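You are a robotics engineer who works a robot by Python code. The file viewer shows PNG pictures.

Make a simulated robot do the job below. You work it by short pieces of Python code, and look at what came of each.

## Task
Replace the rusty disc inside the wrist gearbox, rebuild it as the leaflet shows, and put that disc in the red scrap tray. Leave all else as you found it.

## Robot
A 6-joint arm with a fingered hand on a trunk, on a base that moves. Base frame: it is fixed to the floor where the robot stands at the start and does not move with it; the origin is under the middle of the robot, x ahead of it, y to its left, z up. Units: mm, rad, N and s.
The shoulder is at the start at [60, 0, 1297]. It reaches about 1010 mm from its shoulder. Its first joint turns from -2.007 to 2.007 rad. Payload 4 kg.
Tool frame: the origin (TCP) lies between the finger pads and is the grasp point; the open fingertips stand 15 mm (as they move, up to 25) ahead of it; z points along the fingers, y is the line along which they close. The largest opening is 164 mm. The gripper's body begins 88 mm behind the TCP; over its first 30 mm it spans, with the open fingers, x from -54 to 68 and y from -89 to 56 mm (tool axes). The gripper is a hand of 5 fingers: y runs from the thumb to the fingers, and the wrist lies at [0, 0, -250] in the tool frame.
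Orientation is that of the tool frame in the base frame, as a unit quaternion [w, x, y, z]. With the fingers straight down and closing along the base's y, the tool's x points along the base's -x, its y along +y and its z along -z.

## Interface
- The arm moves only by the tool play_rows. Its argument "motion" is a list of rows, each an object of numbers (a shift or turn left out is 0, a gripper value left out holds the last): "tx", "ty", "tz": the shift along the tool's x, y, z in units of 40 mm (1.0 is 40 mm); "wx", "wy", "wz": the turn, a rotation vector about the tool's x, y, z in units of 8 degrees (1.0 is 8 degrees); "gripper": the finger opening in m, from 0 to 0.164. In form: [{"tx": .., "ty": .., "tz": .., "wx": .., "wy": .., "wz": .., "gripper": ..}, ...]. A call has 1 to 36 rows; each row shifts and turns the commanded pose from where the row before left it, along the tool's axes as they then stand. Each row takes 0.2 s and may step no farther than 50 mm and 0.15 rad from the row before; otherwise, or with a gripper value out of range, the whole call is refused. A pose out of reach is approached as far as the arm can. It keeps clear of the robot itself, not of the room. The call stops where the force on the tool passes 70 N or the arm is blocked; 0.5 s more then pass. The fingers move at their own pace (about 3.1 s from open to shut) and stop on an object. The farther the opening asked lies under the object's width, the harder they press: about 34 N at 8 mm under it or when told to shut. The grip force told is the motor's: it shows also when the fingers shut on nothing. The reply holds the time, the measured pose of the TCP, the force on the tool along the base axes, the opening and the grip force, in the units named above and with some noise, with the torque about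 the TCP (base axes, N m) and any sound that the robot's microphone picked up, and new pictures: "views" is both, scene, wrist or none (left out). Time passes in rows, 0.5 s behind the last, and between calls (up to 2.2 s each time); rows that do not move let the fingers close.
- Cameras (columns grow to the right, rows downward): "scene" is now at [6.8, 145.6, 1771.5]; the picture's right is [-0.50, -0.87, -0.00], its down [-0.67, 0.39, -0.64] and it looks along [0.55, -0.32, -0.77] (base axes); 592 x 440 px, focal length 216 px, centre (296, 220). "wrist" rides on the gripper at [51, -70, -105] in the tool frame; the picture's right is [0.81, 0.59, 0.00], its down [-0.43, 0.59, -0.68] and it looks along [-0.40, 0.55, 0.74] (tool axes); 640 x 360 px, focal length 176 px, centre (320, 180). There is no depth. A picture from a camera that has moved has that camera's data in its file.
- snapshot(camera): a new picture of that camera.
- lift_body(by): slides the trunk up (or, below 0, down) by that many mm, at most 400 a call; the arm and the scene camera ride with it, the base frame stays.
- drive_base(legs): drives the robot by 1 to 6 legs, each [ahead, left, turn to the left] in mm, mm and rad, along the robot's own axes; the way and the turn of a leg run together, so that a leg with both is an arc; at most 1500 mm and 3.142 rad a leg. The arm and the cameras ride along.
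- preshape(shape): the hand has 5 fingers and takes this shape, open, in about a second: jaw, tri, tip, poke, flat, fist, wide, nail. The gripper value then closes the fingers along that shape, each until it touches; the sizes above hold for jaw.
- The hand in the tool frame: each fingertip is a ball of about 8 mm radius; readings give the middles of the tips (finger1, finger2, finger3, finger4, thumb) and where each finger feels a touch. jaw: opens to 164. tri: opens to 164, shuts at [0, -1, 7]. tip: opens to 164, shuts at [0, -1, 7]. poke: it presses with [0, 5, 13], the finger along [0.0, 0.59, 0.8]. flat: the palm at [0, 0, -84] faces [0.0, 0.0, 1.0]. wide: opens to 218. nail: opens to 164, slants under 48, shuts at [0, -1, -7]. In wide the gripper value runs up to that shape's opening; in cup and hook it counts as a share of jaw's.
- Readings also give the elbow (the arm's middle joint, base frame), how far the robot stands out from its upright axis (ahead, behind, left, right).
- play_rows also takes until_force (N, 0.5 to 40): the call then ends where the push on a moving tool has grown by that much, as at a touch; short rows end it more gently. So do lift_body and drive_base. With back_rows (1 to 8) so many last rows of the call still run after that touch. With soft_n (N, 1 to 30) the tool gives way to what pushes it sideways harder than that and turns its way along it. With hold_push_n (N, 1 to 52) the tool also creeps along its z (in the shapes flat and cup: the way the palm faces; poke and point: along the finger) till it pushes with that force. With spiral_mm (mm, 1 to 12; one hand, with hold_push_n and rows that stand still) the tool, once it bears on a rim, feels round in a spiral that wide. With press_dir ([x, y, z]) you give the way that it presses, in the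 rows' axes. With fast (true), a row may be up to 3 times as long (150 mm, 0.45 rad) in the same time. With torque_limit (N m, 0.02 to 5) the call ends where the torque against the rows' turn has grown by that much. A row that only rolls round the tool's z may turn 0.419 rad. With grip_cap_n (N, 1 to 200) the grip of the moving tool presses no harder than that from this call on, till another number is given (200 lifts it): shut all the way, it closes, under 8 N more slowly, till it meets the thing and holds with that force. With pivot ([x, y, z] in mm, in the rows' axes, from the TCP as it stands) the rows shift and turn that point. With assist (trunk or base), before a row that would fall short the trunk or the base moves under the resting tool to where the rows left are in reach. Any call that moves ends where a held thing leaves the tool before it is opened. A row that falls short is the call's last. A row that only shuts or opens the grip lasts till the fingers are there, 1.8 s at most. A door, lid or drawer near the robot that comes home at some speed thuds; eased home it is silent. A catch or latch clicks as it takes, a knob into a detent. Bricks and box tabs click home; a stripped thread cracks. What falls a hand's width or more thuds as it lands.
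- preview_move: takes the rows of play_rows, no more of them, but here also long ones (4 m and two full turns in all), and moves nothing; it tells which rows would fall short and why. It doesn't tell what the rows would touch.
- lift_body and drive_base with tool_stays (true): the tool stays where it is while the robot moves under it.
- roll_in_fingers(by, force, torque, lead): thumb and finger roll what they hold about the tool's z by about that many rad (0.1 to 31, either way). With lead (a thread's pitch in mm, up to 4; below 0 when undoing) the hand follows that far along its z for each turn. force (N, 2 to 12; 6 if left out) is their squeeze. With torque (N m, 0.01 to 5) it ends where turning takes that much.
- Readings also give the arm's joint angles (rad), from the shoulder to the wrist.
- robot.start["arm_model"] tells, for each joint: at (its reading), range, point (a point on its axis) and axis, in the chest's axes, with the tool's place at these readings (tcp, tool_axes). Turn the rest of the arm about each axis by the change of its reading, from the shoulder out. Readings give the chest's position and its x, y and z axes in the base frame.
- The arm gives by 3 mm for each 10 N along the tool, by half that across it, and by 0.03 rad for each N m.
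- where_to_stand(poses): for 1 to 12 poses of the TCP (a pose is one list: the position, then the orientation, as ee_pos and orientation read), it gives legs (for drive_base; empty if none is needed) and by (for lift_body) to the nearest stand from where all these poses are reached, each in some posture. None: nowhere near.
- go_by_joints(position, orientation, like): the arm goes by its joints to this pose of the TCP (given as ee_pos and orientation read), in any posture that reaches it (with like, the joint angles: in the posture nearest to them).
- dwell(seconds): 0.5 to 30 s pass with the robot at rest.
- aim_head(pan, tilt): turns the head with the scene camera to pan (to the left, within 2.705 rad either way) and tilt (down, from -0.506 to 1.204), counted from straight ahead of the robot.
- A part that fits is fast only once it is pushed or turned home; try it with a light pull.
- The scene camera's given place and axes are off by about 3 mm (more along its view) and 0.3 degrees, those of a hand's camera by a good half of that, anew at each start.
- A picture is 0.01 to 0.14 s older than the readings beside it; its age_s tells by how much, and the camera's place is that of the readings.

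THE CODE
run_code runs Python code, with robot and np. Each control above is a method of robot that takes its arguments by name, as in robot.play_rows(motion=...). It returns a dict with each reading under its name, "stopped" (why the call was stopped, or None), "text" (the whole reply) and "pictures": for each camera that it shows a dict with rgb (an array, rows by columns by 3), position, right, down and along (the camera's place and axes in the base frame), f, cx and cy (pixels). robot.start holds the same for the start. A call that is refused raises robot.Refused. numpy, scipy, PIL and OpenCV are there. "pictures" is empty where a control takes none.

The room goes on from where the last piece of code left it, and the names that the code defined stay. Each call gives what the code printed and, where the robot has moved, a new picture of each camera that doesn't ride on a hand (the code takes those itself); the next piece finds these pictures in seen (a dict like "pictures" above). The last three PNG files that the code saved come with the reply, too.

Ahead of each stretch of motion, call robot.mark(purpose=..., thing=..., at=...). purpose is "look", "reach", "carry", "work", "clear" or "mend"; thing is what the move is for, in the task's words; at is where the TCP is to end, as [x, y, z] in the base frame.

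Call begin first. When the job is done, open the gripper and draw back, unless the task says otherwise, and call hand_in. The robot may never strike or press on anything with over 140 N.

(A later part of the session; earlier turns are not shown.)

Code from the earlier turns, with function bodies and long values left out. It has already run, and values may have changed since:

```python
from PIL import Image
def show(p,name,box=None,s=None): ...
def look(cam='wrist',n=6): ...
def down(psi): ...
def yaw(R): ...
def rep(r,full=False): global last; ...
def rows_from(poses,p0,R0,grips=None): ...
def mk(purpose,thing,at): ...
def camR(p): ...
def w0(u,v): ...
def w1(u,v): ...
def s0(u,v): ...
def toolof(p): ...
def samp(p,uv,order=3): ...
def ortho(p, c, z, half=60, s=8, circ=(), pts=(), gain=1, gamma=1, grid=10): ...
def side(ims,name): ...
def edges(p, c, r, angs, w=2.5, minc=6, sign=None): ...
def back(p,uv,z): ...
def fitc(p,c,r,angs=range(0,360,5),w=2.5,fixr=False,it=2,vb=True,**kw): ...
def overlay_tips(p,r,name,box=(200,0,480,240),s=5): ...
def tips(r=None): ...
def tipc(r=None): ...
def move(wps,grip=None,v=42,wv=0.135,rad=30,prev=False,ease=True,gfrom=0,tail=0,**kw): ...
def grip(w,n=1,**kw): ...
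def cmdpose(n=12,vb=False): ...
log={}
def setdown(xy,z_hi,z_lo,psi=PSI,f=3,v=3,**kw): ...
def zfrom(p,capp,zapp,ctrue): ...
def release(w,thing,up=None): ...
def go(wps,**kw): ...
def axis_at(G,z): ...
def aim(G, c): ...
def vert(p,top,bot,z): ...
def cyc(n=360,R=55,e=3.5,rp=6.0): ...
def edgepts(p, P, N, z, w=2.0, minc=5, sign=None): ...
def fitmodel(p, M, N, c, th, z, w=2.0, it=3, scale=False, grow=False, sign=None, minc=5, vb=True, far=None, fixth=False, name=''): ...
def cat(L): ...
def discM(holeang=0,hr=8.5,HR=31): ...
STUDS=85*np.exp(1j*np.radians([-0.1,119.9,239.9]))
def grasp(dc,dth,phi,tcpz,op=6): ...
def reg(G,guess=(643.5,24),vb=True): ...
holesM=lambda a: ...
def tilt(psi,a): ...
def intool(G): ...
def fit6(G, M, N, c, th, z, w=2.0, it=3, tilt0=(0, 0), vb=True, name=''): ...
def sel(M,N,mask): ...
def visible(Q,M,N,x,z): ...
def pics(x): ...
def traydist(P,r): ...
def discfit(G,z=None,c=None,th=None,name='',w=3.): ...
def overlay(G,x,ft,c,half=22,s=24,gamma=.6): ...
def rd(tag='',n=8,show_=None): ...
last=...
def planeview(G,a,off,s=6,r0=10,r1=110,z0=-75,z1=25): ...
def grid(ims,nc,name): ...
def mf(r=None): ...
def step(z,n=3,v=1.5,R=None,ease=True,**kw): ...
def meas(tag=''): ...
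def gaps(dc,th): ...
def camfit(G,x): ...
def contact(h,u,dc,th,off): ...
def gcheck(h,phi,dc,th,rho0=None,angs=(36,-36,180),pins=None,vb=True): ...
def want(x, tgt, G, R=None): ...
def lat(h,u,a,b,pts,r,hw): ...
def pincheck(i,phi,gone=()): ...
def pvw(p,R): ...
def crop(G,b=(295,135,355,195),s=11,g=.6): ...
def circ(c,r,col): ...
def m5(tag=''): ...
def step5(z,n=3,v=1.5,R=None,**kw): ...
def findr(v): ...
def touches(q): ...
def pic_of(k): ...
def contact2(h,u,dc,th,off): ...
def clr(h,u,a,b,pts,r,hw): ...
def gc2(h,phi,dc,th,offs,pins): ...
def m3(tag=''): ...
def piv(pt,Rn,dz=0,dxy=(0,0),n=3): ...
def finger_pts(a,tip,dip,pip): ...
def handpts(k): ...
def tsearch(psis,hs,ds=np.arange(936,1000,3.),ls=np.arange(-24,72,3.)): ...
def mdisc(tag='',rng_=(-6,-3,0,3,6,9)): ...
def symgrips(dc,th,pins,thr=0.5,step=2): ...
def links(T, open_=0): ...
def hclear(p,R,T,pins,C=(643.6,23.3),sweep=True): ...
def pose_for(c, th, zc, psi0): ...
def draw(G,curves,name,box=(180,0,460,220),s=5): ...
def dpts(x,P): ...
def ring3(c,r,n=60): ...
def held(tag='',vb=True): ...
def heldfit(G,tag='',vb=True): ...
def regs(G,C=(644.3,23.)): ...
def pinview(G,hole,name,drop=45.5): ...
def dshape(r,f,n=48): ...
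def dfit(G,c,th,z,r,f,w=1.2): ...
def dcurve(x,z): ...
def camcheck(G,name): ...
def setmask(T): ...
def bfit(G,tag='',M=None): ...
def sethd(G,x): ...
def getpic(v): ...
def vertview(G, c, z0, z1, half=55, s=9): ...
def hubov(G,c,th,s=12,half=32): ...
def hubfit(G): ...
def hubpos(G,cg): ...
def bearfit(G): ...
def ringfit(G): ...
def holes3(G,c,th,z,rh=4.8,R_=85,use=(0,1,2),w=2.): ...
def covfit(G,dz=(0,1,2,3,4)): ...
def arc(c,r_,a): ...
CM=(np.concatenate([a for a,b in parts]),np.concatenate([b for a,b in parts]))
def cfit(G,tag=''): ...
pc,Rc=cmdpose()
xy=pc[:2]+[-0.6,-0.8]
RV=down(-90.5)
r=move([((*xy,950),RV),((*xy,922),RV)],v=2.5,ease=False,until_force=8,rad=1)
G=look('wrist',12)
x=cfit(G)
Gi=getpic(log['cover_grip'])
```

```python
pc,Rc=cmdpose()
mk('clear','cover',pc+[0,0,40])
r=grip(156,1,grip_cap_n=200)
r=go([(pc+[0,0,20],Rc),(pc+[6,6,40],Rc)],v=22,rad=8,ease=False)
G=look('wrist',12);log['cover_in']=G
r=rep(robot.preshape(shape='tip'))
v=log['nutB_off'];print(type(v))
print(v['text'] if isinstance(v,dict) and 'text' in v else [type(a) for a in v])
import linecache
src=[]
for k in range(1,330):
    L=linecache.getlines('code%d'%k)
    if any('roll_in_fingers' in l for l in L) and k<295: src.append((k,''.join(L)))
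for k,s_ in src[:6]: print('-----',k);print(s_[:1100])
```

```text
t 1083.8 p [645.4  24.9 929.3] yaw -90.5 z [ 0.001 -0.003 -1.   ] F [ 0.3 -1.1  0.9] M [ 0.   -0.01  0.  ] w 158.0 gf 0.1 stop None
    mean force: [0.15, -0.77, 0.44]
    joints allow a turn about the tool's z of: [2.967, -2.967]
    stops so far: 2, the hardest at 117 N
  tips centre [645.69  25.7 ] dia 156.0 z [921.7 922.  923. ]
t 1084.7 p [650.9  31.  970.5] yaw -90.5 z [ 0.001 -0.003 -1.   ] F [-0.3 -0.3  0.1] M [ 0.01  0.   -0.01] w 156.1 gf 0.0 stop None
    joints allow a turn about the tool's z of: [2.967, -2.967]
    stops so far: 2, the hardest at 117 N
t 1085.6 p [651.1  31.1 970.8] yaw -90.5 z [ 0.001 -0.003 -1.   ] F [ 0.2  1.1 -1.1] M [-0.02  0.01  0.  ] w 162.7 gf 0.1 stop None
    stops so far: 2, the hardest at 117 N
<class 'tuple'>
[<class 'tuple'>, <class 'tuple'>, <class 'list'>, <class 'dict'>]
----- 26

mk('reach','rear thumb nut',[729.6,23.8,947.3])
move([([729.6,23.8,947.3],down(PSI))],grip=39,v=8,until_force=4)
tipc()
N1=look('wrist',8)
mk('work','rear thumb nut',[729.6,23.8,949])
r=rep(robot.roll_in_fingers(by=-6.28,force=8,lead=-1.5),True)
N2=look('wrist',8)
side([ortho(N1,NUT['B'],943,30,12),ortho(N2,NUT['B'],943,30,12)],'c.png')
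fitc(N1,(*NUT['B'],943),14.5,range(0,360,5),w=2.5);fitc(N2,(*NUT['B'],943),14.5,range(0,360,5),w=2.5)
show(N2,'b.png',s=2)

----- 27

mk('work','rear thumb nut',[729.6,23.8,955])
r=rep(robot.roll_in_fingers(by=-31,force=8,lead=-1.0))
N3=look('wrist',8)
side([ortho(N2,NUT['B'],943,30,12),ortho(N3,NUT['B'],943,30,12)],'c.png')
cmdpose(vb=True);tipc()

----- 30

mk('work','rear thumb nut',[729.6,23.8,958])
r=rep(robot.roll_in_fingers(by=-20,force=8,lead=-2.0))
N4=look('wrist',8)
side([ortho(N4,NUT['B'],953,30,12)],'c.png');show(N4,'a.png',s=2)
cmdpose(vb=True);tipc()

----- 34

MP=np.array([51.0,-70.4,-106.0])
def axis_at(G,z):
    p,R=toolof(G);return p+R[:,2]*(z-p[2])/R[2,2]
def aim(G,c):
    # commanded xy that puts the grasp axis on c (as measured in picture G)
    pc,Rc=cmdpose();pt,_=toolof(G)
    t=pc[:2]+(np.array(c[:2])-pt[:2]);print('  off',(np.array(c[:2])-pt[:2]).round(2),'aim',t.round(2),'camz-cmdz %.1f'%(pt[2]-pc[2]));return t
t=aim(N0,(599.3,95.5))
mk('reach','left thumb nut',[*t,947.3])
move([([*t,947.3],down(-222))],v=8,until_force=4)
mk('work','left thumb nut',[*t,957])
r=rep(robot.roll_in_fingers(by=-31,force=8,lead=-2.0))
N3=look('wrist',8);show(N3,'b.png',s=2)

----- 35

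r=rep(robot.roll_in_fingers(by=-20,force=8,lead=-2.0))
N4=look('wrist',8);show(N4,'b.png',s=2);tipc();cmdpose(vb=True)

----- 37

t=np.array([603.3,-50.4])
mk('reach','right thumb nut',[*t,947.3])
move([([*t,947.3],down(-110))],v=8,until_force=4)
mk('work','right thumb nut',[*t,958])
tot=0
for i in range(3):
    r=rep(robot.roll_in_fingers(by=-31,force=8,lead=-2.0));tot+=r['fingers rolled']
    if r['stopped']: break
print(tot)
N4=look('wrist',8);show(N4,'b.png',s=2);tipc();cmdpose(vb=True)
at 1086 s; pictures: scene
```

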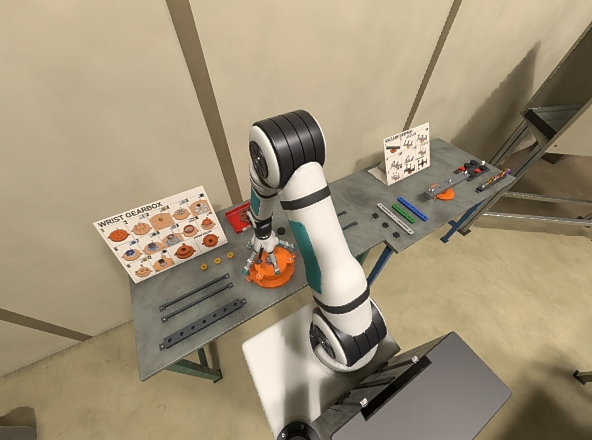

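```python
RN=down(-92)
def nuthover(xy0,wps,name,thing,g=None):
    mk('reach',thing,(*xy0,876))
    r=go(wps+[((*xy0,935),RN),((*xy0,898),RN)],v=34,wv=.145,rad=25,tail=2,grip=g,grip_cap_n=200)
    print(r['fingertips'])
    G=look('wrist',10);p,R=toolof(G)
    c,rr,_=fitc(G,(*xy0,873.2),14.5,w=3.5);c2,r2,_=fitc(G,c,4.2,angs=range(0,360,10),w=1.5)
    ortho(G,c[:2],873.2,half=35,s=10,pts=[p[:2]],circ=[(c[0],c[1],rr)]).save(name)
    return G,c
G,c=nuthover(np.array([795.,169.]),[((765,140,968),RN)],'c3_n1.png','first thumb nut',g=44)
xy=aim(G,c)
```

```text
t 1088.4 p [797.9 169.1 897.4] yaw -92.0 z [ 0.    -0.003 -1.   ] F [0.5 0.4 0.2] M [0.01 0.02 0.02] w 44.7 gf 1.7 stop None
    mean force: [0.31, -0.12, -0.13]
    joints allow a turn about the tool's z of: [2.618, -3.316]
    stops so far: 2, the hardest at 117 N
[[112.0, -35.9, -10.0], [14.9, 20.9, 4.6], [-14.7, 20.1, 5.3], [-111.8, -37.3, -9.6], [0.2, -26.7, 5.2]]
circle [794.14 166.75 873.2 ] r 14.75 n 72 med res 0.25 inl 63
circle [793.94 166.95 873.2 ] r 4.35 n 36 med res 0.09 inl 36
  off [-1.08 -0.65] aim [794.08 168.22] camz-cmdz -2.1
at 1088 s; pictures: scene, c3_n1.png
```

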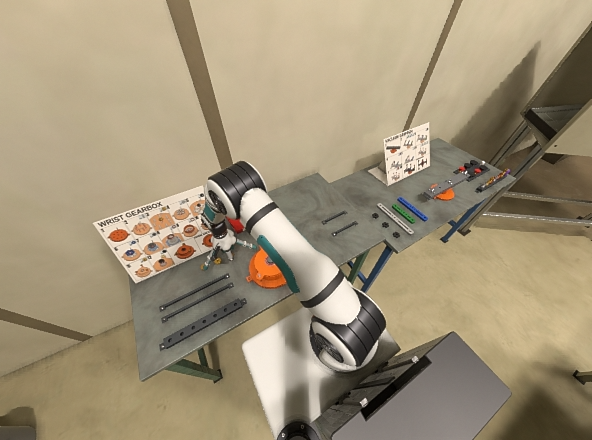

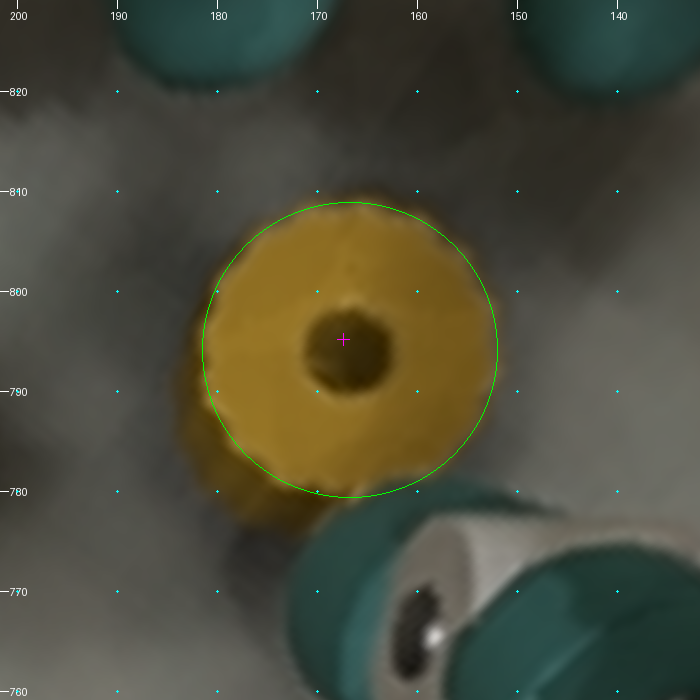

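```python
def nutpick(xy):
    r=move([((*xy,880),RN)],v=9,grip=47)
    r=move([((*xy,870),RN)],v=2,ease=False,until_force=2.5);print(touches(r))
    r=grip(12,3,grip_cap_n=10);print(r['fingertips'],touches(r))
    ok=not r['stopped'] and 22<r['grip_width']<33
    if ok:
        r=move([((*xy,888),RN)],v=5,ease=False);print(touches(r));ok=not r['stopped'] and 22<r['grip_width']<33
    return ok
def nutmeas(G,k,name):
    p,R=toolof(G)
    for dz in (1.5,3):
        c,rr,_=fitc(G,(p[0],p[1],p[2]-dz),14.7,w=3,vb=False);c2,r2,_=fitc(G,c,4.3,angs=range(0,360,10),w=1.5,vb=False);print(' dz',dz,'nut',c.round(2),'%.2f'%rr,'hole',c2.round(2),'rel',(c[:2]-p[:2]).round(2))
    cb,r1,_=fitc(G,(644,23.3,929.5),26.2,w=2,vb=False);cr,r2,_=fitc(G,(644,23.3,929.5),23.15,w=2,vb=False);print(' bore',cb.round(2),'%.2f'%r1,'red',cr.round(2),'%.2f'%r2,'tool',p.round(2))
    s=(cr[0]+STUDS[k].real,cr[1]+STUDS[k].imag)
    a=ortho(G,s,930,half=30,s=12,circ=[(*s,4),(*s,15)],pts=[p[:2]],grid=5);b=ortho(G,s,p[2]-2.2,half=30,s=12,circ=[(*s,4),(*s,14.7)],pts=[p[:2]],grid=5)
    W=Image.new('RGB',(1440,720));W.paste(a,(0,0));W.paste(b,(720,0));W.save(name);return s
if nutpick(xy):
    sB=np.array([729.8,24.4]);mk('carry','first thumb nut',(*sB,957))
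    r=move([((*xy,950),RN),((740,45,978),RN),((*sB,975),RN),((*sB,966),RN)],v=30,rad=20,tail=1);print(r['fingertips'],touches(r))
    G=look('wrist',12);s=nutmeas(G,0,'c3_n2.png');print(s)
```

```text
t 1089.3 p [794.9 168.  879.7] yaw -92.0 z [ 0.    -0.003 -1.   ] F [-0.1  0.4  0.1] M [ 0.01 -0.02 -0.03] w 47.6 gf 0.0 stop None
    joints allow a turn about the tool's z of: [2.618, -3.316]
    stops so far: 2, the hardest at 117 N
t 1090.6 p [795.  167.4 875.4] yaw -92.0 z [ 0.    -0.003 -1.   ] F [-0.9 -0.4  1.7] M [ 0.01  0.04 -0.02] w 48.0 gf 0.1 stop stopped in row 4: the force on the tool changed by as much as was asked; the commanded pose now lies on the row's line, as far along as the tool got
    touch: [-, -, -, -, [1.6, -32.4, 16.1]]
    joints allow a turn about the tool's z of: [2.618, -3.316]
    stops so far: 2, the hardest at 117 N
    stopped in row 4: the force on the tool changed by as much as was asked; the commanded pose now lies on the row's line, as far along as the tool got
[None, None, None, None, [1.6, -32.4, 16.1]]
t 1091.9 p [794.2 166.9 874.2] yaw -92.0 z [ 0.    -0.003 -1.   ] F [-0.8  0.   0.5] M [-0.    0.01 -0.02] w 28.9 gf 10.0 stop None
    mean force: [-0.21, 0.14, 1.34]
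    touch: [-, [9.2, 11.8, 6.0], [-8.9, 10.4, 4.9], -, [-0.3, -14.3, 4.6]]
    joints allow a turn about the tool's z of: [2.618, -3.316]
    stops so far: 2, the hardest at 117 N
  tips centre [795.18 166.48] dia 23.2 z [868.2 869.2 868.8]
[[105.1, -34.7, -4.4], [12.0, 16.2, 6.0], [-12.2, 16.6, 5.0], [-105.2, -34.6, -4.5], [-0.2, -18.6, 5.4]] [None, [9.2, 11.8, 6.0], [-8.9, 10.4, 4.9], None, [-0.3, -14.3, 4.6]]
t 1093.0 p [793.6 166.8 888.6] yaw -92.0 z [ 0.002 -0.001 -1.   ] F [ 0.6 -0.7 -0.7] M [-0.02  0.    0.  ] w 27.9 gf 9.2 stop None
    touch: [-, [8.7, 12.1, 5.2], [-9.3, 11.6, 5.5], -, [-0.2, -14.2, 5.6]]
    joints allow a turn about the tool's z of: [2.618, -3.316]
    stops so far: 2, the hardest at 117 N
[None, [8.7, 12.1, 5.2], [-9.3, 11.6, 5.5], None, [-0.2, -14.2, 5.6]]
t 1095.7 p [729.4  24.2 965.1] yaw -92.1 z [ 0.    -0.003 -1.   ] F [ 0.8 -0.3 -0.6] M [ 0.01 -0.03 -0.01] w 27.2 gf 9.6 stop None
    touch: [-, [8.7, 11.0, 5.9], [-8.5, 11.1, 5.1], -, [-0.2, -13.3, 5.6]]
    joints allow a turn about the tool's z of: [2.967, -2.967]
    stops so far: 2, the hardest at 117 N
[[89.7, -29.3, 5.6], [12.0, 16.2, 6.0], [-11.7, 16.0, 5.6], [-89.9, -28.5, 4.7], [-0.1, -19.2, 5.9]] [None, [8.7, 11.0, 5.9], [-8.5, 11.1, 5.1], None, [-0.2, -13.3, 5.6]]
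 dz 1.5 nut [730.7   23.74 962.55] 14.89 hole [730.81  23.67 962.55] rel [ 1.44 -0.55]
 dz 3 nut [731.61  23.   961.05] 15.13 hole [731.79  22.92 961.05] rel [ 2.35 -1.29]
 bore [644.36  24.83 929.5 ] 25.27 red [644.23  23.66 929.5 ] 24.25 tool [729.25  24.29 964.05]
(np.float64(729.231240051801), np.float64(23.51139831169477))
at 1096 s; pictures: scene, c3_n2.png
```

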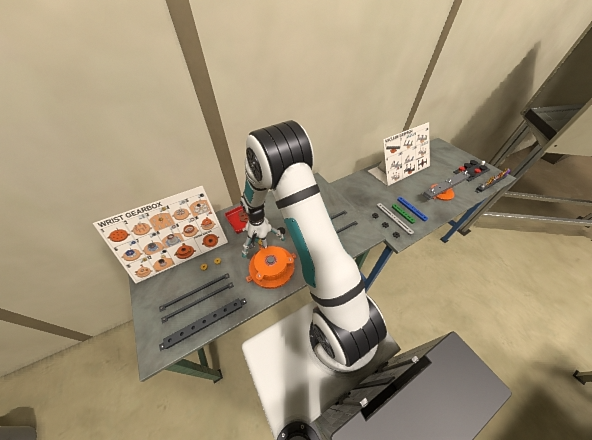

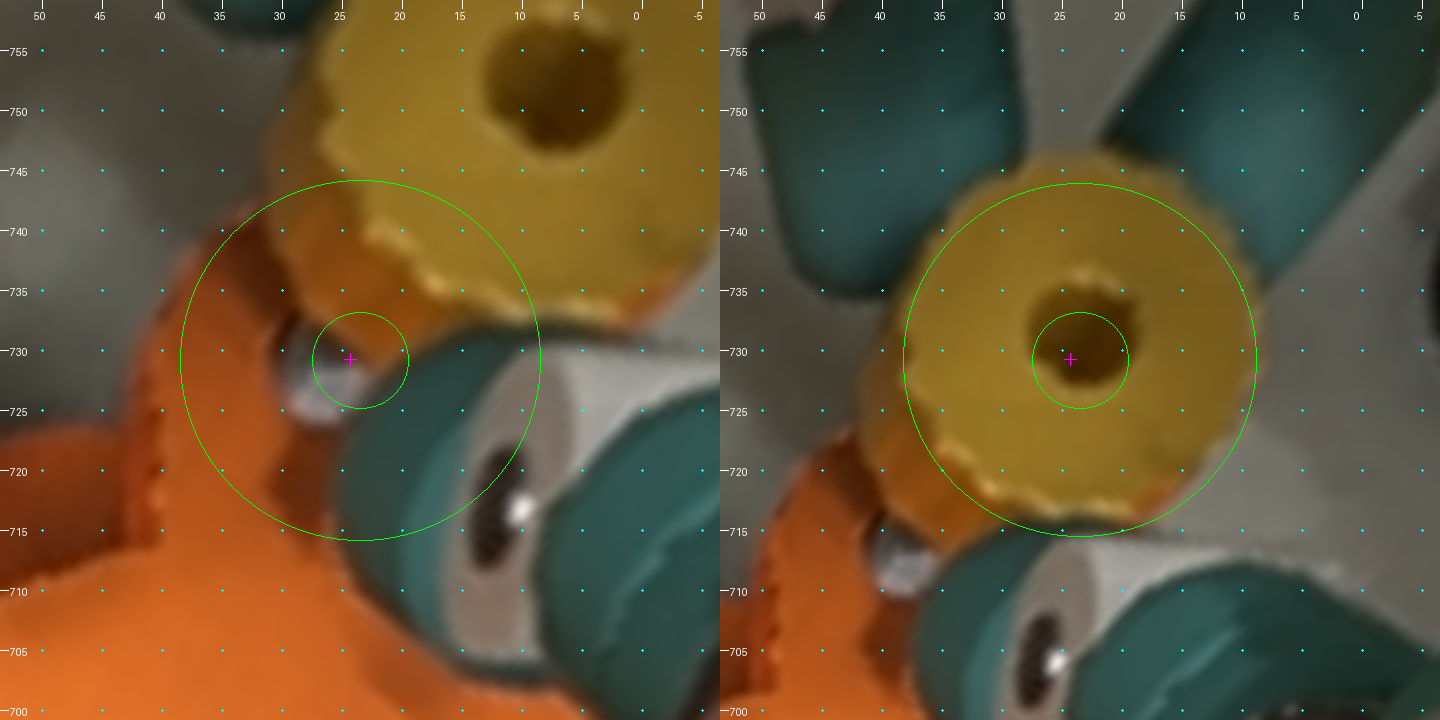

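```python
ortho(G,(690,24),930,half=75,s=8,circ=[(644.2,23.7,26.2),(729.2,23.6,15),(644.2,23.7,71.8)],grid=10).save('c3_n3.png')
Gc=log['cover_in'];cb,r1,_=fitc(Gc,(644,23.3,929.5),26.2,w=2);cr,r2,_=fitc(Gc,(644,23.3,929.5),23.15,w=2)
for k in range(3):
    try: q,rr,_=fitc(Gc,(cr[0]+STUDS[k].real,cr[1]+STUDS[k].imag,942),3.6,angs=range(0,360,15),w=2);print('  rel',(q[:2]-cr[:2]).round(2))
    except Exception as e: print(e)
ortho(Gc,(690,24),930,half=75,s=8,circ=[(cr[0],cr[1],26.2),(cr[0]+85,cr[1],15),(cr[0],cr[1],71.8)],grid=10).save('c3_n4.png')
```

```text
circle [643.7   22.42 929.5 ] r 25.47 n 72 med res 0.14 inl 59
circle [643.95  22.44 929.5 ] r 23.20 n 72 med res 0.09 inl 69
circle [729.24  22.56 942.  ] r 3.21 n 24 med res 0.61 inl 11
  rel [85.29  0.12]
circle [601.42  95.18 942.  ] r 3.02 n 24 med res 0.05 inl 21
  rel [-42.53  72.74]
circle [601.26 -51.14 942.  ] r 2.74 n 13 med res 0.16 inl 9
  rel [-42.7  -73.58]
at 1096 s; pictures: c3_n3.png, c3_n4.png
```

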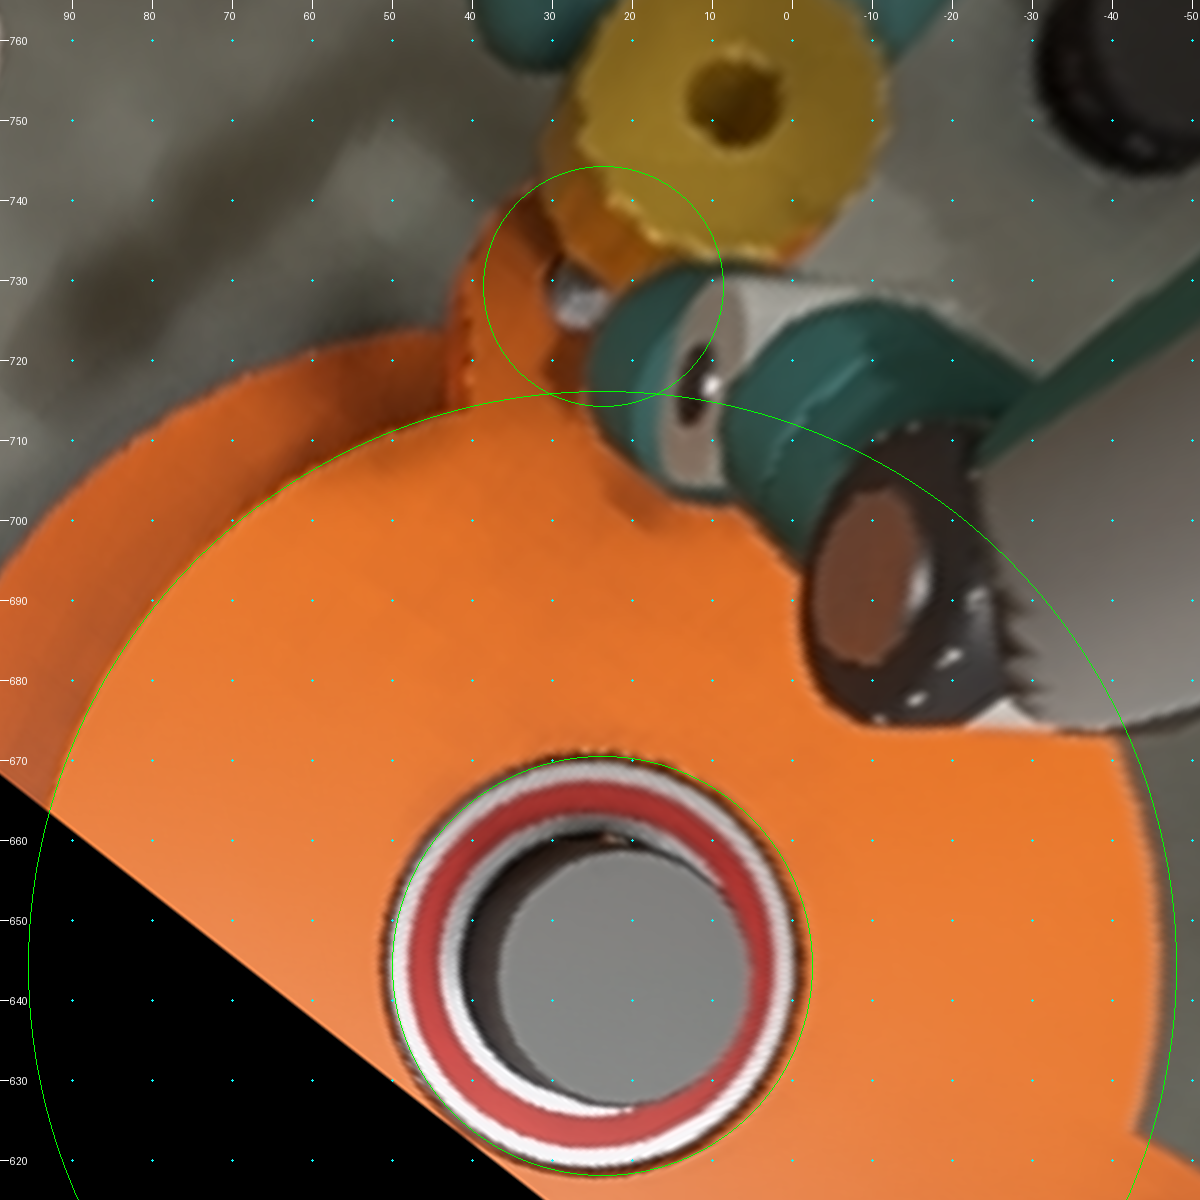

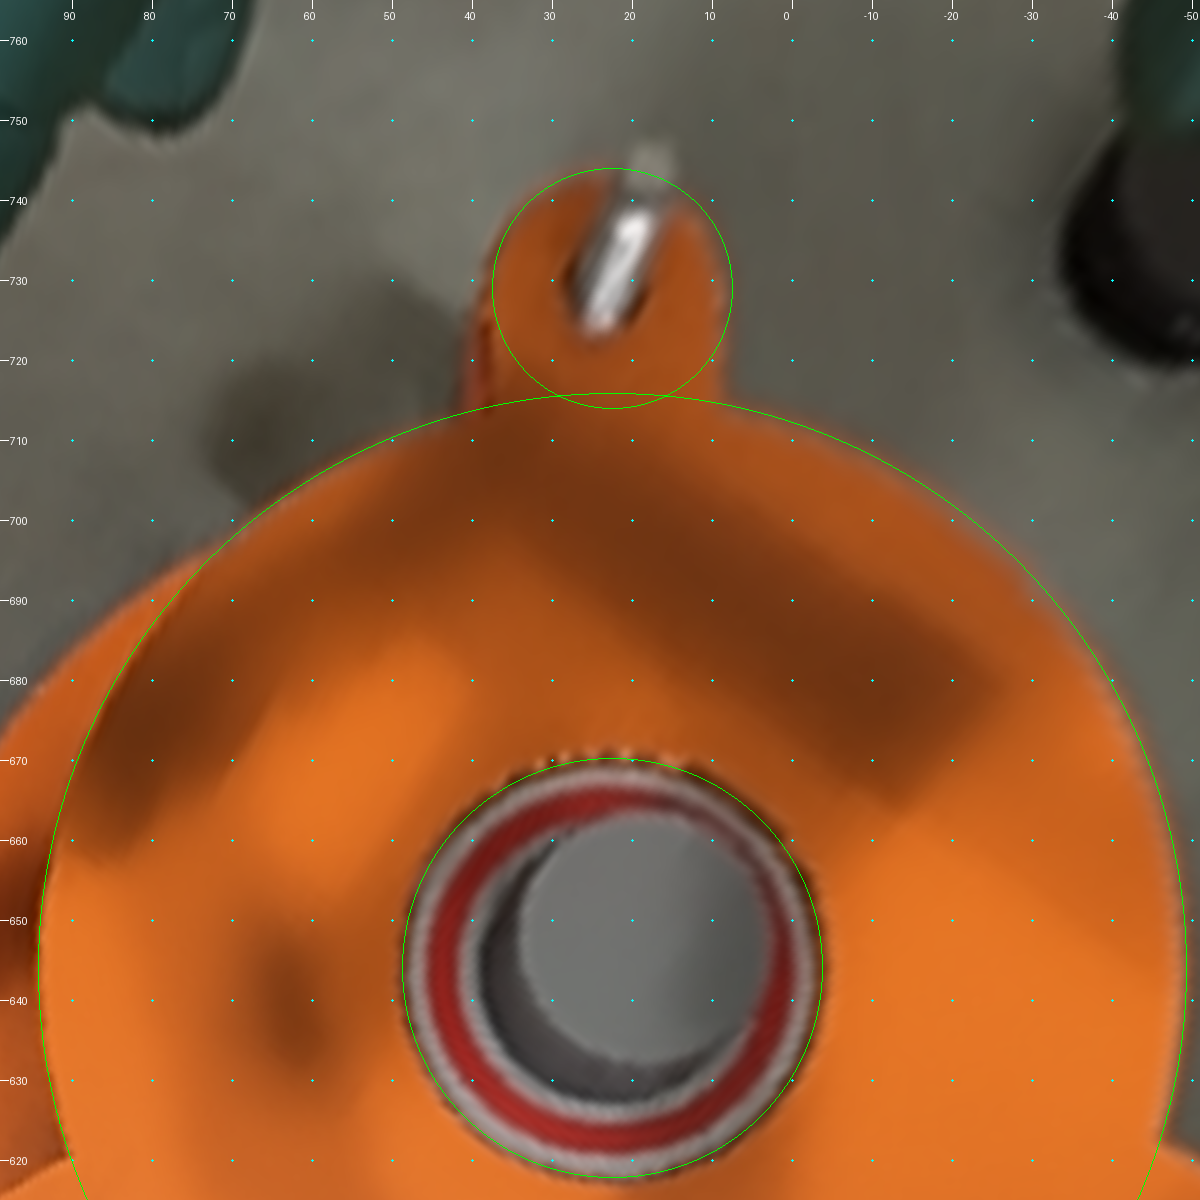

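```python
import inspect
print(cmdpose())
```

```text
(array([729.98941457,  24.26519909, 965.85399847]), array([[ 3.48051584e-02,  9.99393649e-01,  9.66839180e-04],
       [ 9.99393535e-01, -3.48040782e-02, -1.11242742e-03],
       [-1.07810295e-03,  1.00497104e-03, -9.99998914e-01]]))
at 1096 s; pictures: scene
```

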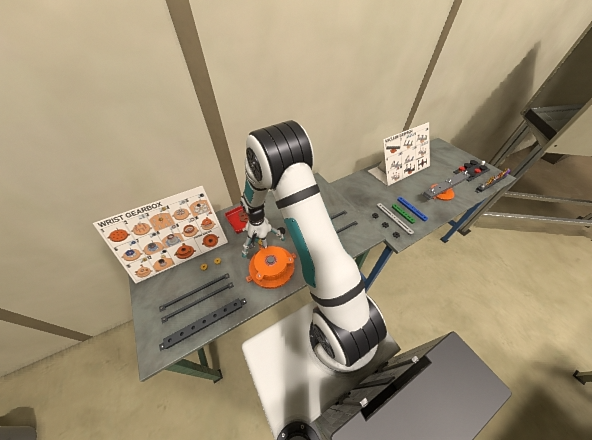

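```python
G=look('wrist',10)
s=nutmeas(G,0,'c4_a.png')
print(s, toolof(G)[0], last['fingertips'], last['grip_width'], last['finger_force'])
Image.fromarray(G['rgb']).resize((1280,720),Image.BICUBIC).save('c4_b.png')
```

```text
dz 1.5 nut [730.7   23.74 962.55] 14.89 hole [730.8   23.68 962.55] rel [ 1.44 -0.55]
 dz 3 nut [731.61  23.   961.05] 15.13 hole [731.78  22.92 961.05] rel [ 2.36 -1.29]
 bore [644.36  24.83 929.5 ] 25.27 red [644.23  23.66 929.5 ] 24.25 tool [729.25  24.29 964.05]
(np.float64(729.2304203564472), np.float64(23.511416085388923)) [729.2533085   24.28955078 964.04689441] [[89.7, -29.3, 5.6], [12.0, 16.2, 6.0], [-11.7, 16.0, 5.6], [-89.9, -28.5, 4.7], [-0.1, -19.2, 5.9]] 27.2 9.6
at 1096 s; pictures: c4_a.png, c4_b.png
```

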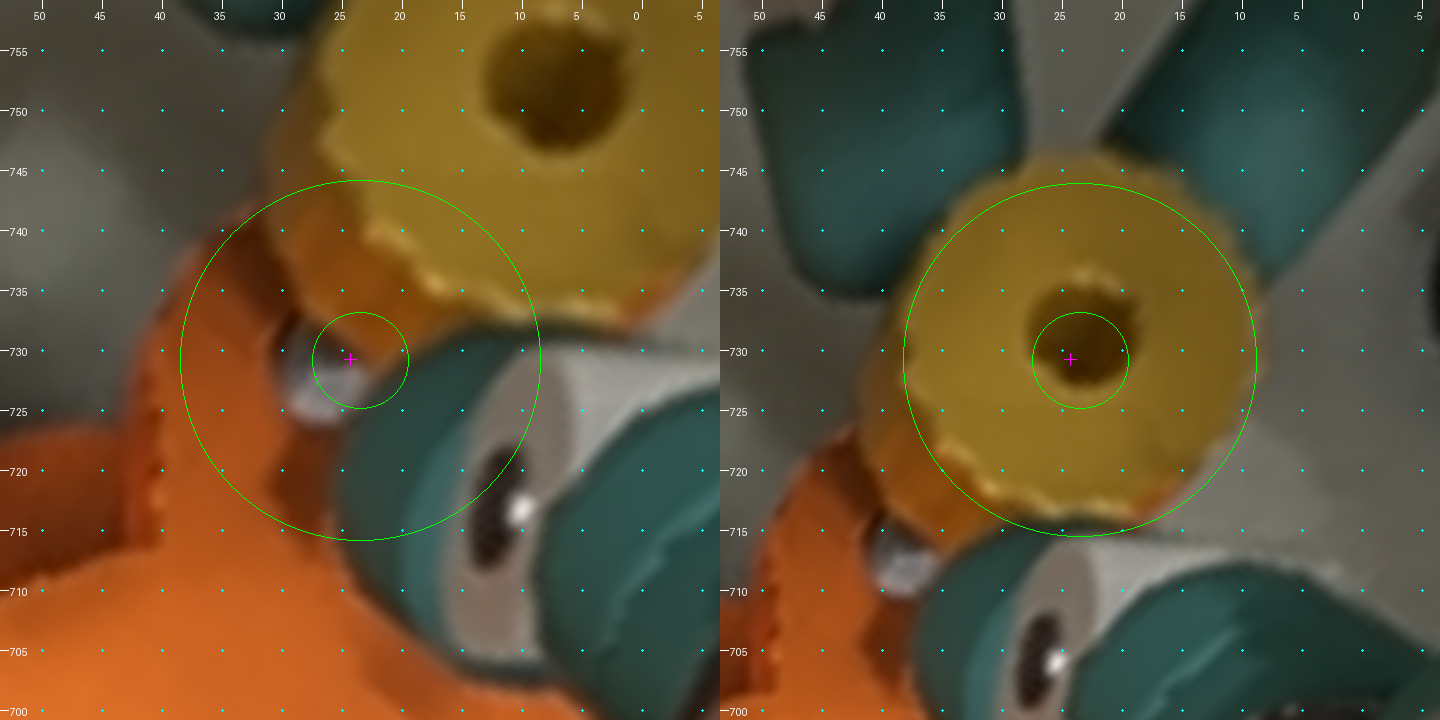

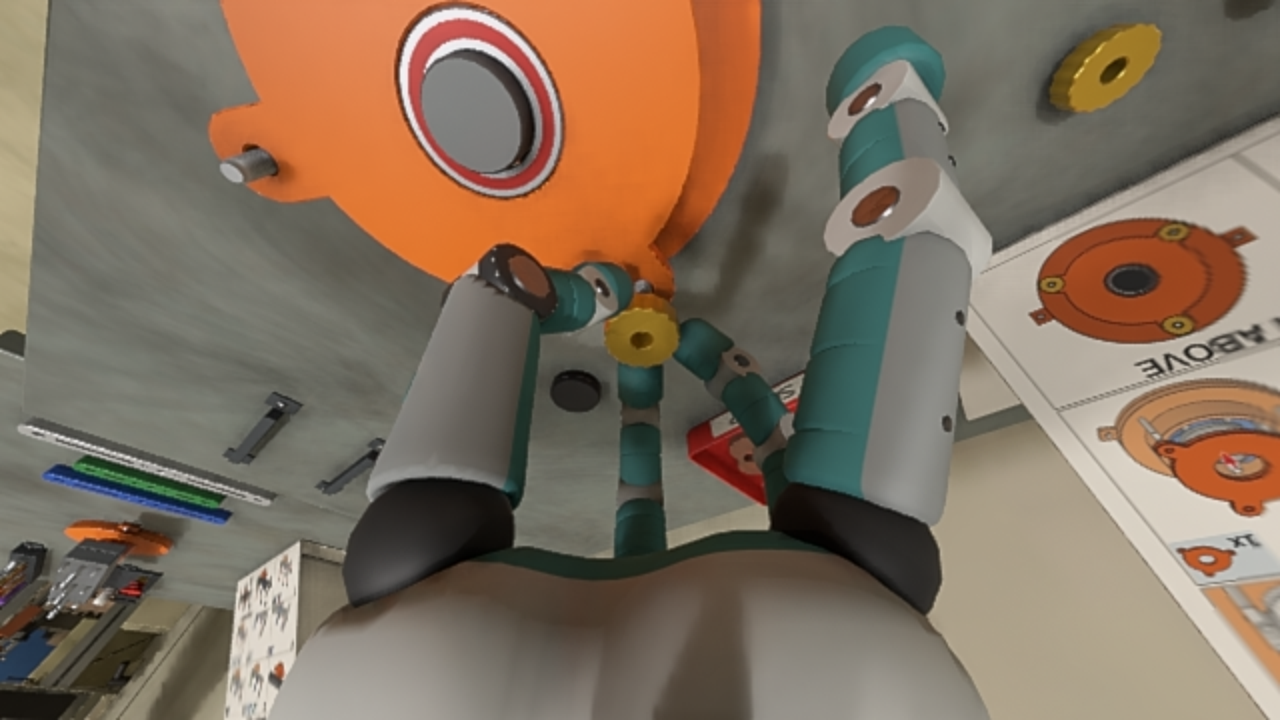

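```python
xy=(729.1,25.5)
mk('carry','first thumb nut',(*xy,957))
r=move([((*xy,962),RN)],v=4,ease=False)
r=move([((*xy,948),RN)],v=2,ease=False,until_force=2.5);print(touches(r), r['fingertips'])
G=look('wrist',10);print(toolof(G)[0]);cmdpose(vb=True)
p,_=toolof(G)
ortho(G,(729,25),p[2]+0.7,half=35,s=10,pts=[p[:2]],circ=[(729.3,25.4,4)],grid=5).save('c4_c.png')
```

```text
t 1096.4 p [728.7  25.  961.7] yaw -92.0 z [ 0.    -0.003 -1.   ] F [-0.4  0.5 -1.1] M [-0.01 -0.02  0.01] w 27.2 gf 10.0 stop None
    touch: [-, [8.6, 12.0, 5.9], [-8.9, 10.8, 5.9], -, [0.2, -14.4, 5.8]]
    joints allow a turn about the tool's z of: [2.967, -2.967]
    stops so far: 2, the hardest at 117 N
t 1098.2 p [728.5  24.6 954.1] yaw -92.0 z [ 0.002 -0.001 -1.   ] F [ 2.7 -1.1 -2. ] M [-0.01 -0.    0.01] w 26.7 gf 10.0 stop stopped in row 7: the force on the tool changed by as much as was asked; the commanded pose now lies on the row's line, as far along as the tool got
    touch: [-, [8.7, 11.3, 6.1], [-9.4, 11.4, 6.6], -, [0.6, -14.2, 6.2]]
    joints allow a turn about the tool's z of: [2.967, -2.967]
    stops so far: 2, the hardest at 117 N
    stopped in row 7: the force on the tool changed by as much as was asked; the commanded pose now lies on the row's line, as far along as the tool got
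[None, [8.7, 11.3, 6.1], [-9.4, 11.4, 6.6], None, [0.6, -14.2, 6.2]] [[89.7, -29.3, 5.6], [12.0, 16.2, 6.0], [-12.3, 16.5, 6.1], [-89.9, -28.5, 4.7], [-0.1, -19.2, 5.9]]
[728.63448153  24.94956136 951.67422843]
  cmd [729.23  25.58 953.44] yaw -92.0 [ 2.e-04 -5.e-04 -1.e+00] meas-cmd [-0.7 -1.   0.7]
at 1098 s; pictures: scene, c4_c.png
```

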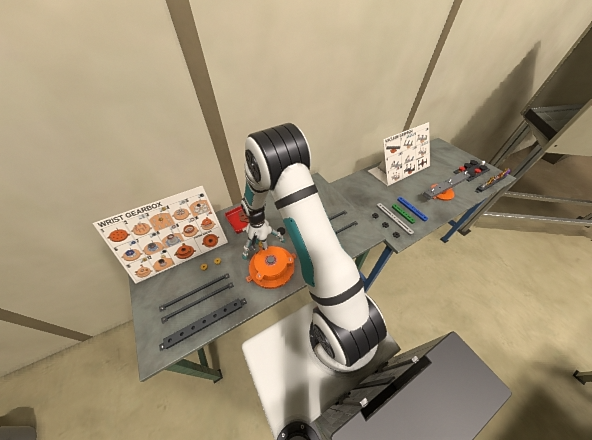

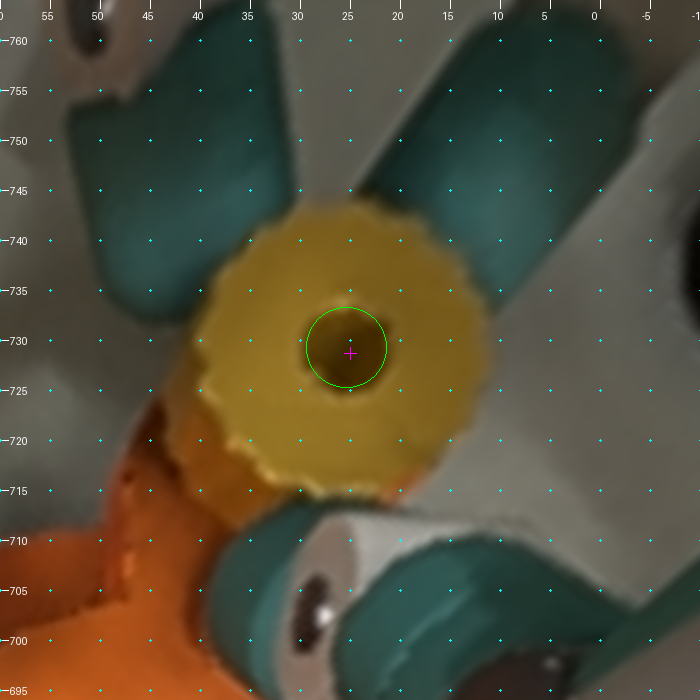

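```python
mk('work','first thumb nut',(729.2,25.5,946))
r=rep(robot.roll_in_fingers(by=31,force=8,lead=2,torque=0.3),full=True)
G=look('wrist',10);p,R=toolof(G);print(p)
ortho(G,(729,25),944.3,half=35,s=10,pts=[p[:2]],circ=[(729.3,25.4,4),(729.3,25.4,14.7)],grid=5).save('c4_d.png')
```

```text
t 1160.0 p [729.1  25.8 948.7] yaw 117.3 z [-0.005 -0.002 -1.   ] F [-0.8 -1.6 -0.3] M [-0.    0.01 -0.02] w 37.6 gf 0.1 stop None
    time_s: 1160.0
    ee_pos: [688.4, -241.7, 948.7]
    orientation: [0.002, 0.743, -0.67, -0.002]
    force: [-1.3, -1.2, -0.3]
    mean force: [-0.05, 0.19, 0.16]
    moment: [0.0, 0.01, -0.02]
    grip_width: 37.6
    finger_force: 0.1
    shape: tip
    fingertips: [[111.0, -36.1, -10.0], [14.9, 20.7, 7.3], [-16.1, 21.5, 7.1], [-113.0, -36.5, -11.8], [0.2, -26.6, 5.8]]
    joint angles: [-0.03, 0.726, 0.0, 1.906, -0.002, 0.513, 2.697]
    elbow: [470.5, -162.7, 1531.0]
    trunk travel left (down, up): [-825.0, 165.0]
    robot x, y, heading: [164.9, -54.9, -0.381]
    stands out: [672.0, 344.0, 311.0, 316.0]
    chest position: [168.6, -55.1, 1297.5]
    chest axes: [[0.9312, -0.3644, -0.0017], [0.3644, 0.9312, -0.0009], [0.0019, 0.0002, 1.0]]
    head pan, tilt: [-0.525, 0.881]
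    stops so far: 2, the hardest at 117 N
    fingers rolled: 18.326
    strokes: 7
[728.26532485  24.67204601 948.14377641]
at 1160 s; pictures: scene, c4_d.png
```

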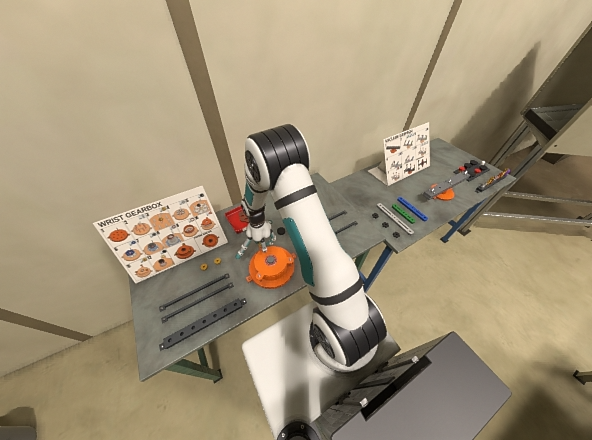

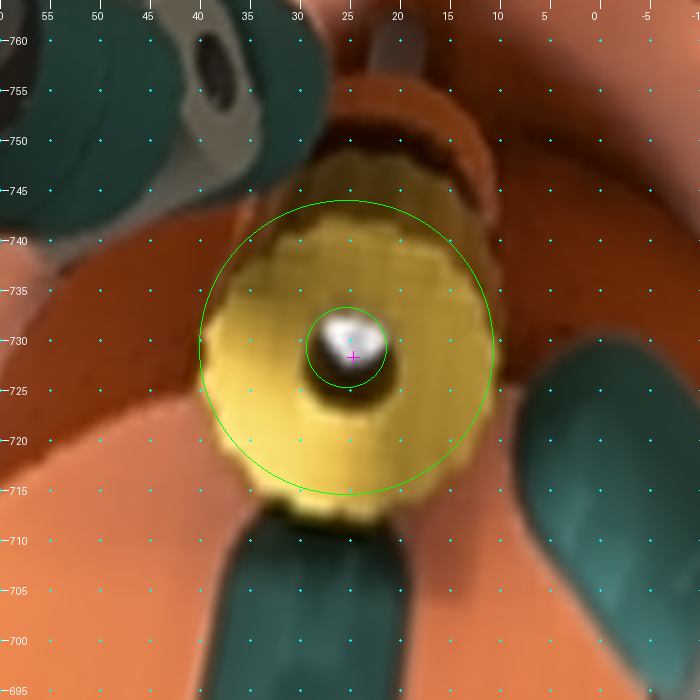

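```python
r=rep(robot.roll_in_fingers(by=31,force=8,lead=2,torque=0.3),full=True)
G=look('wrist',10);p,R=toolof(G);print(p)
ortho(G,(729,25),944.3,half=35,s=10,pts=[p[:2]],circ=[(729.3,25.4,4),(729.3,25.4,14.7)],grid=5).save('c4_e.png')
```

```text
t 1227.5 p [732.   25.3 945.8] yaw 127.3 z [-0.01  -0.007 -1.   ] F [ 0.9  0.1 -0.4] M [ 0.01 -0.02  0.03] w 33.9 gf 0.0 stop None
    time_s: 1227.5
    ee_pos: [690.9, -243.2, 945.8]
    orientation: [0.005, 0.798, -0.602, -0.004]
    force: [0.9, -0.2, -0.4]
    mean force: [0.09, -0.45, 0.37]
    moment: [0.0, -0.02, 0.03]
    grip_width: 33.9
    finger_force: 0.0
    shape: tip
    fingertips: [[111.0, -36.1, -10.0], [15.1, 20.1, 6.9], [-14.9, 20.6, 7.4], [-107.0, -34.5, -6.0], [-0.7, -24.8, 5.9]]
    joint angles: [-0.033, 0.742, 0.0, 1.888, -0.012, 0.522, 2.536]
    elbow: [474.9, -164.1, 1531.5]
    trunk travel left (down, up): [-825.0, 165.0]
    robot x, y, heading: [164.9, -54.9, -0.381]
    stands out: [676.0, 344.0, 311.0, 316.0]
    chest position: [168.7, -55.1, 1297.5]
    chest axes: [[0.9312, -0.3644, -0.0018], [0.3644, 0.9312, -0.0009], [0.002, 0.0002, 1.0]]
    head pan, tilt: [-0.525, 0.881]
    stops so far: 2, the hardest at 117 N
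    fingers rolled: 12.392
    strokes: 7
[729.4432123   24.31489275 945.67775143]
at 1227 s; pictures: scene, c4_e.png
```

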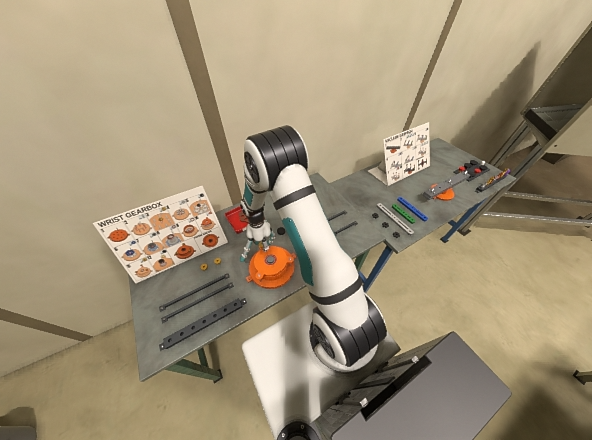

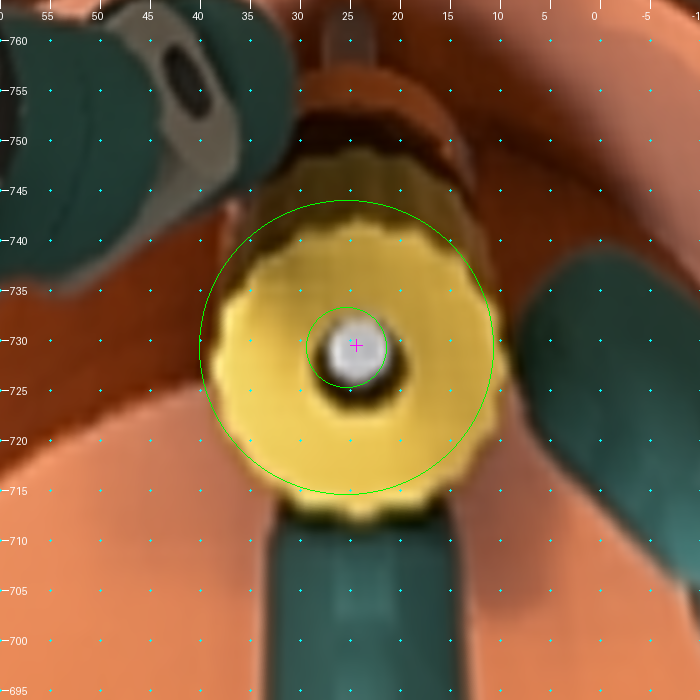

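```python
print(list(log.keys()))
log['nutB_down']=G
for z in (943.3,944.3,945.3):
    c,rr,_=fitc(G,(727.5,24,z),14.7,w=2);c2,r2,_=fitc(G,(727.8,24,z),4.6,angs=range(0,360,10),w=1.0)
c3,r3,_=fitc(G,(730.7,24.3,942),3.0,angs=range(0,360,10),w=1.0)
print(G['position'])
print(robot.roll_in_fingers.__doc__)
```

```text
['cap_grip', 'cap_set', 'cap_rel', 'nutB_off', 'nutB_set', 'nutB_rel', 'nutL_set', 'nutL_rel', 'nutR_set', 'nutR_rel', 'cover_grip', 'cover_set', 'cover_rel', 'inside0', 'inside1', 'ring_grip', 'ring_set', 'ring_rel', 'inside2', 'bear_grip', 'bear_up', 'bear_set', 'bear_rel', 'inside3', 'hub_grip', 'hub_up', 'hub_set', 'hub_setpic', 'hub_rel', 'inside4', 'blue0', 'blue_grip', 'blue_fell', 'cam0', 'cam_grip', 'cam_up', 'cam_set', 'cam_rel', 'tray0', 'scene_tray', 'rust0', 'scene_tray1', 'rust_grip', 'rd_floor5', 'rd_cap5', 'rd_press24', 'rd_g3', 'rd_g4', 'rd_g5', 'rd_g6', 'pinA_grip', 'rackA', 'pinA_set', 'pinB0', 'pinB_grip', 'spare0', 'spare_hover', 'rackA2', 'pinA_hover', 'pinB_hover', 'pins_back', 'cam_hover2', 'cam_over', 'cam_in', 'blue_hover2', 'blue_over', 'blue_in', 'hub_hover2', 'hub_over', 'hub_in', 'bear_hover2', 'bear_over', 'bear_in', 'ring_hover2', 'ring_over', 'ring_in', 'cover_hover2', 'cover_over', 'cover_in']
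circle [726.28  24.04 943.3 ] r 14.57 n 72 med res 0.26 inl 69
circle [726.42  23.96 943.3 ] r 4.65 n 36 med res 0.11 inl 34
circle [727.13  24.06 944.3 ] r 14.44 n 72 med res 0.26 inl 69
circle [727.27  24.   944.3 ] r 4.59 n 36 med res 0.13 inl 31
circle [727.98  24.09 945.3 ] r 14.30 n 72 med res 0.26 inl 69
circle [728.11  24.02 945.3 ] r 4.55 n 36 med res 0.13 inl 31
circle [729.    24.41 942.  ] r 2.91 n 36 med res 0.19 inl 32
[ 817.39599499   26.91890361 1050.8       ]
None
at 1227 s; pictures: none, as the robot has not moved
```

```python
r=rep(robot.roll_in_fingers(by=8,force=8,lead=2,torque=0.3),full=True)
G=look('wrist',10);p,R=toolof(G);print(p)
ortho(G,(729,25),944.3,half=35,s=10,pts=[p[:2]],circ=[(729.3,25.4,4),(729.3,25.4,14.7)],grid=5).save('c4_f.png')
def nutdepth(G,s):
    c,rr,_=fitc(G,(*s,944.3),14.5,w=3);c2,r2,_=fitc(G,c,4.6,angs=range(0,360,10),w=1.0)
    u=G['position'][:2]-c2[:2];k=np.linalg.norm(u)/(G['position'][2]-944.3);u/=np.linalg.norm(u)
    c3,r3,_=fitc(G,(*(c2[:2]+1.5*u),944.3),2.9,angs=range(0,360,10),w=1.0)
    print('stud tip below nut top %.2f'%(-((c3[:2]-c2[:2])@u)/k*-1))
nutdepth(G,(728,24.3))
```

```text
t 1279.2 p [730.7  24.8 946.8] yaw -110.0 z [-0.008 -0.011 -1.   ] F [ 0.9 -0.7  0.2] M [ 0.   -0.01  0.02] w 35.9 gf 0.1 stop the twist at the wrist rose to the torque asked for
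    time_s: 1279.2
    ee_pos: [689.5, -243.2, 946.8]
    orientation: [0.001, 0.911, 0.412, -0.007]
    force: [0.6, -1.0, 0.2]
    mean force: [0.27, -0.42, -0.06]
    moment: [0.0, -0.01, 0.02]
    grip_width: 35.9
    finger_force: 0.1
    shape: tip
    fingertips: [[108.1, -35.1, -8.0], [15.1, 20.1, 6.9], [-14.2, 21.1, 6.1], [-111.5, -36.2, -8.2], [-0.3, -25.5, 5.9]]
    joint angles: [-0.033, 0.738, 0.0, 1.895, -0.023, 0.515, 0.401]
    elbow: [472.7, -164.1, 1532.9]
    trunk travel left (down, up): [-825.0, 165.0]
    robot x, y, heading: [164.9, -54.9, -0.381]
    stands out: [624.0, 344.0, 311.0, 316.0]
    chest position: [168.6, -55.1, 1297.5]
    chest axes: [[0.9312, -0.3644, -0.0017], [0.3644, 0.9312, -0.0009], [0.0019, 0.0002, 1.0]]
    head pan, tilt: [-0.525, 0.881]
    stops so far: 2, the hardest at 117 N
    fingers rolled: 4.067
    strokes: 6
    stopped: the twist at the wrist rose to the torque asked for
[730.21541774  23.18537327 945.77747019]
circle [729.89  24.28 944.3 ] r 14.51 n 72 med res 0.33 inl 52
circle [729.75  24.38 944.3 ] r 4.35 n 36 med res 0.11 inl 30
circle [729.12  25.38 944.3 ] r 2.99 n 36 med res 0.09 inl 33
stud tip below nut top 1.47
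at 1280 s; pictures: scene, c4_f.png
```

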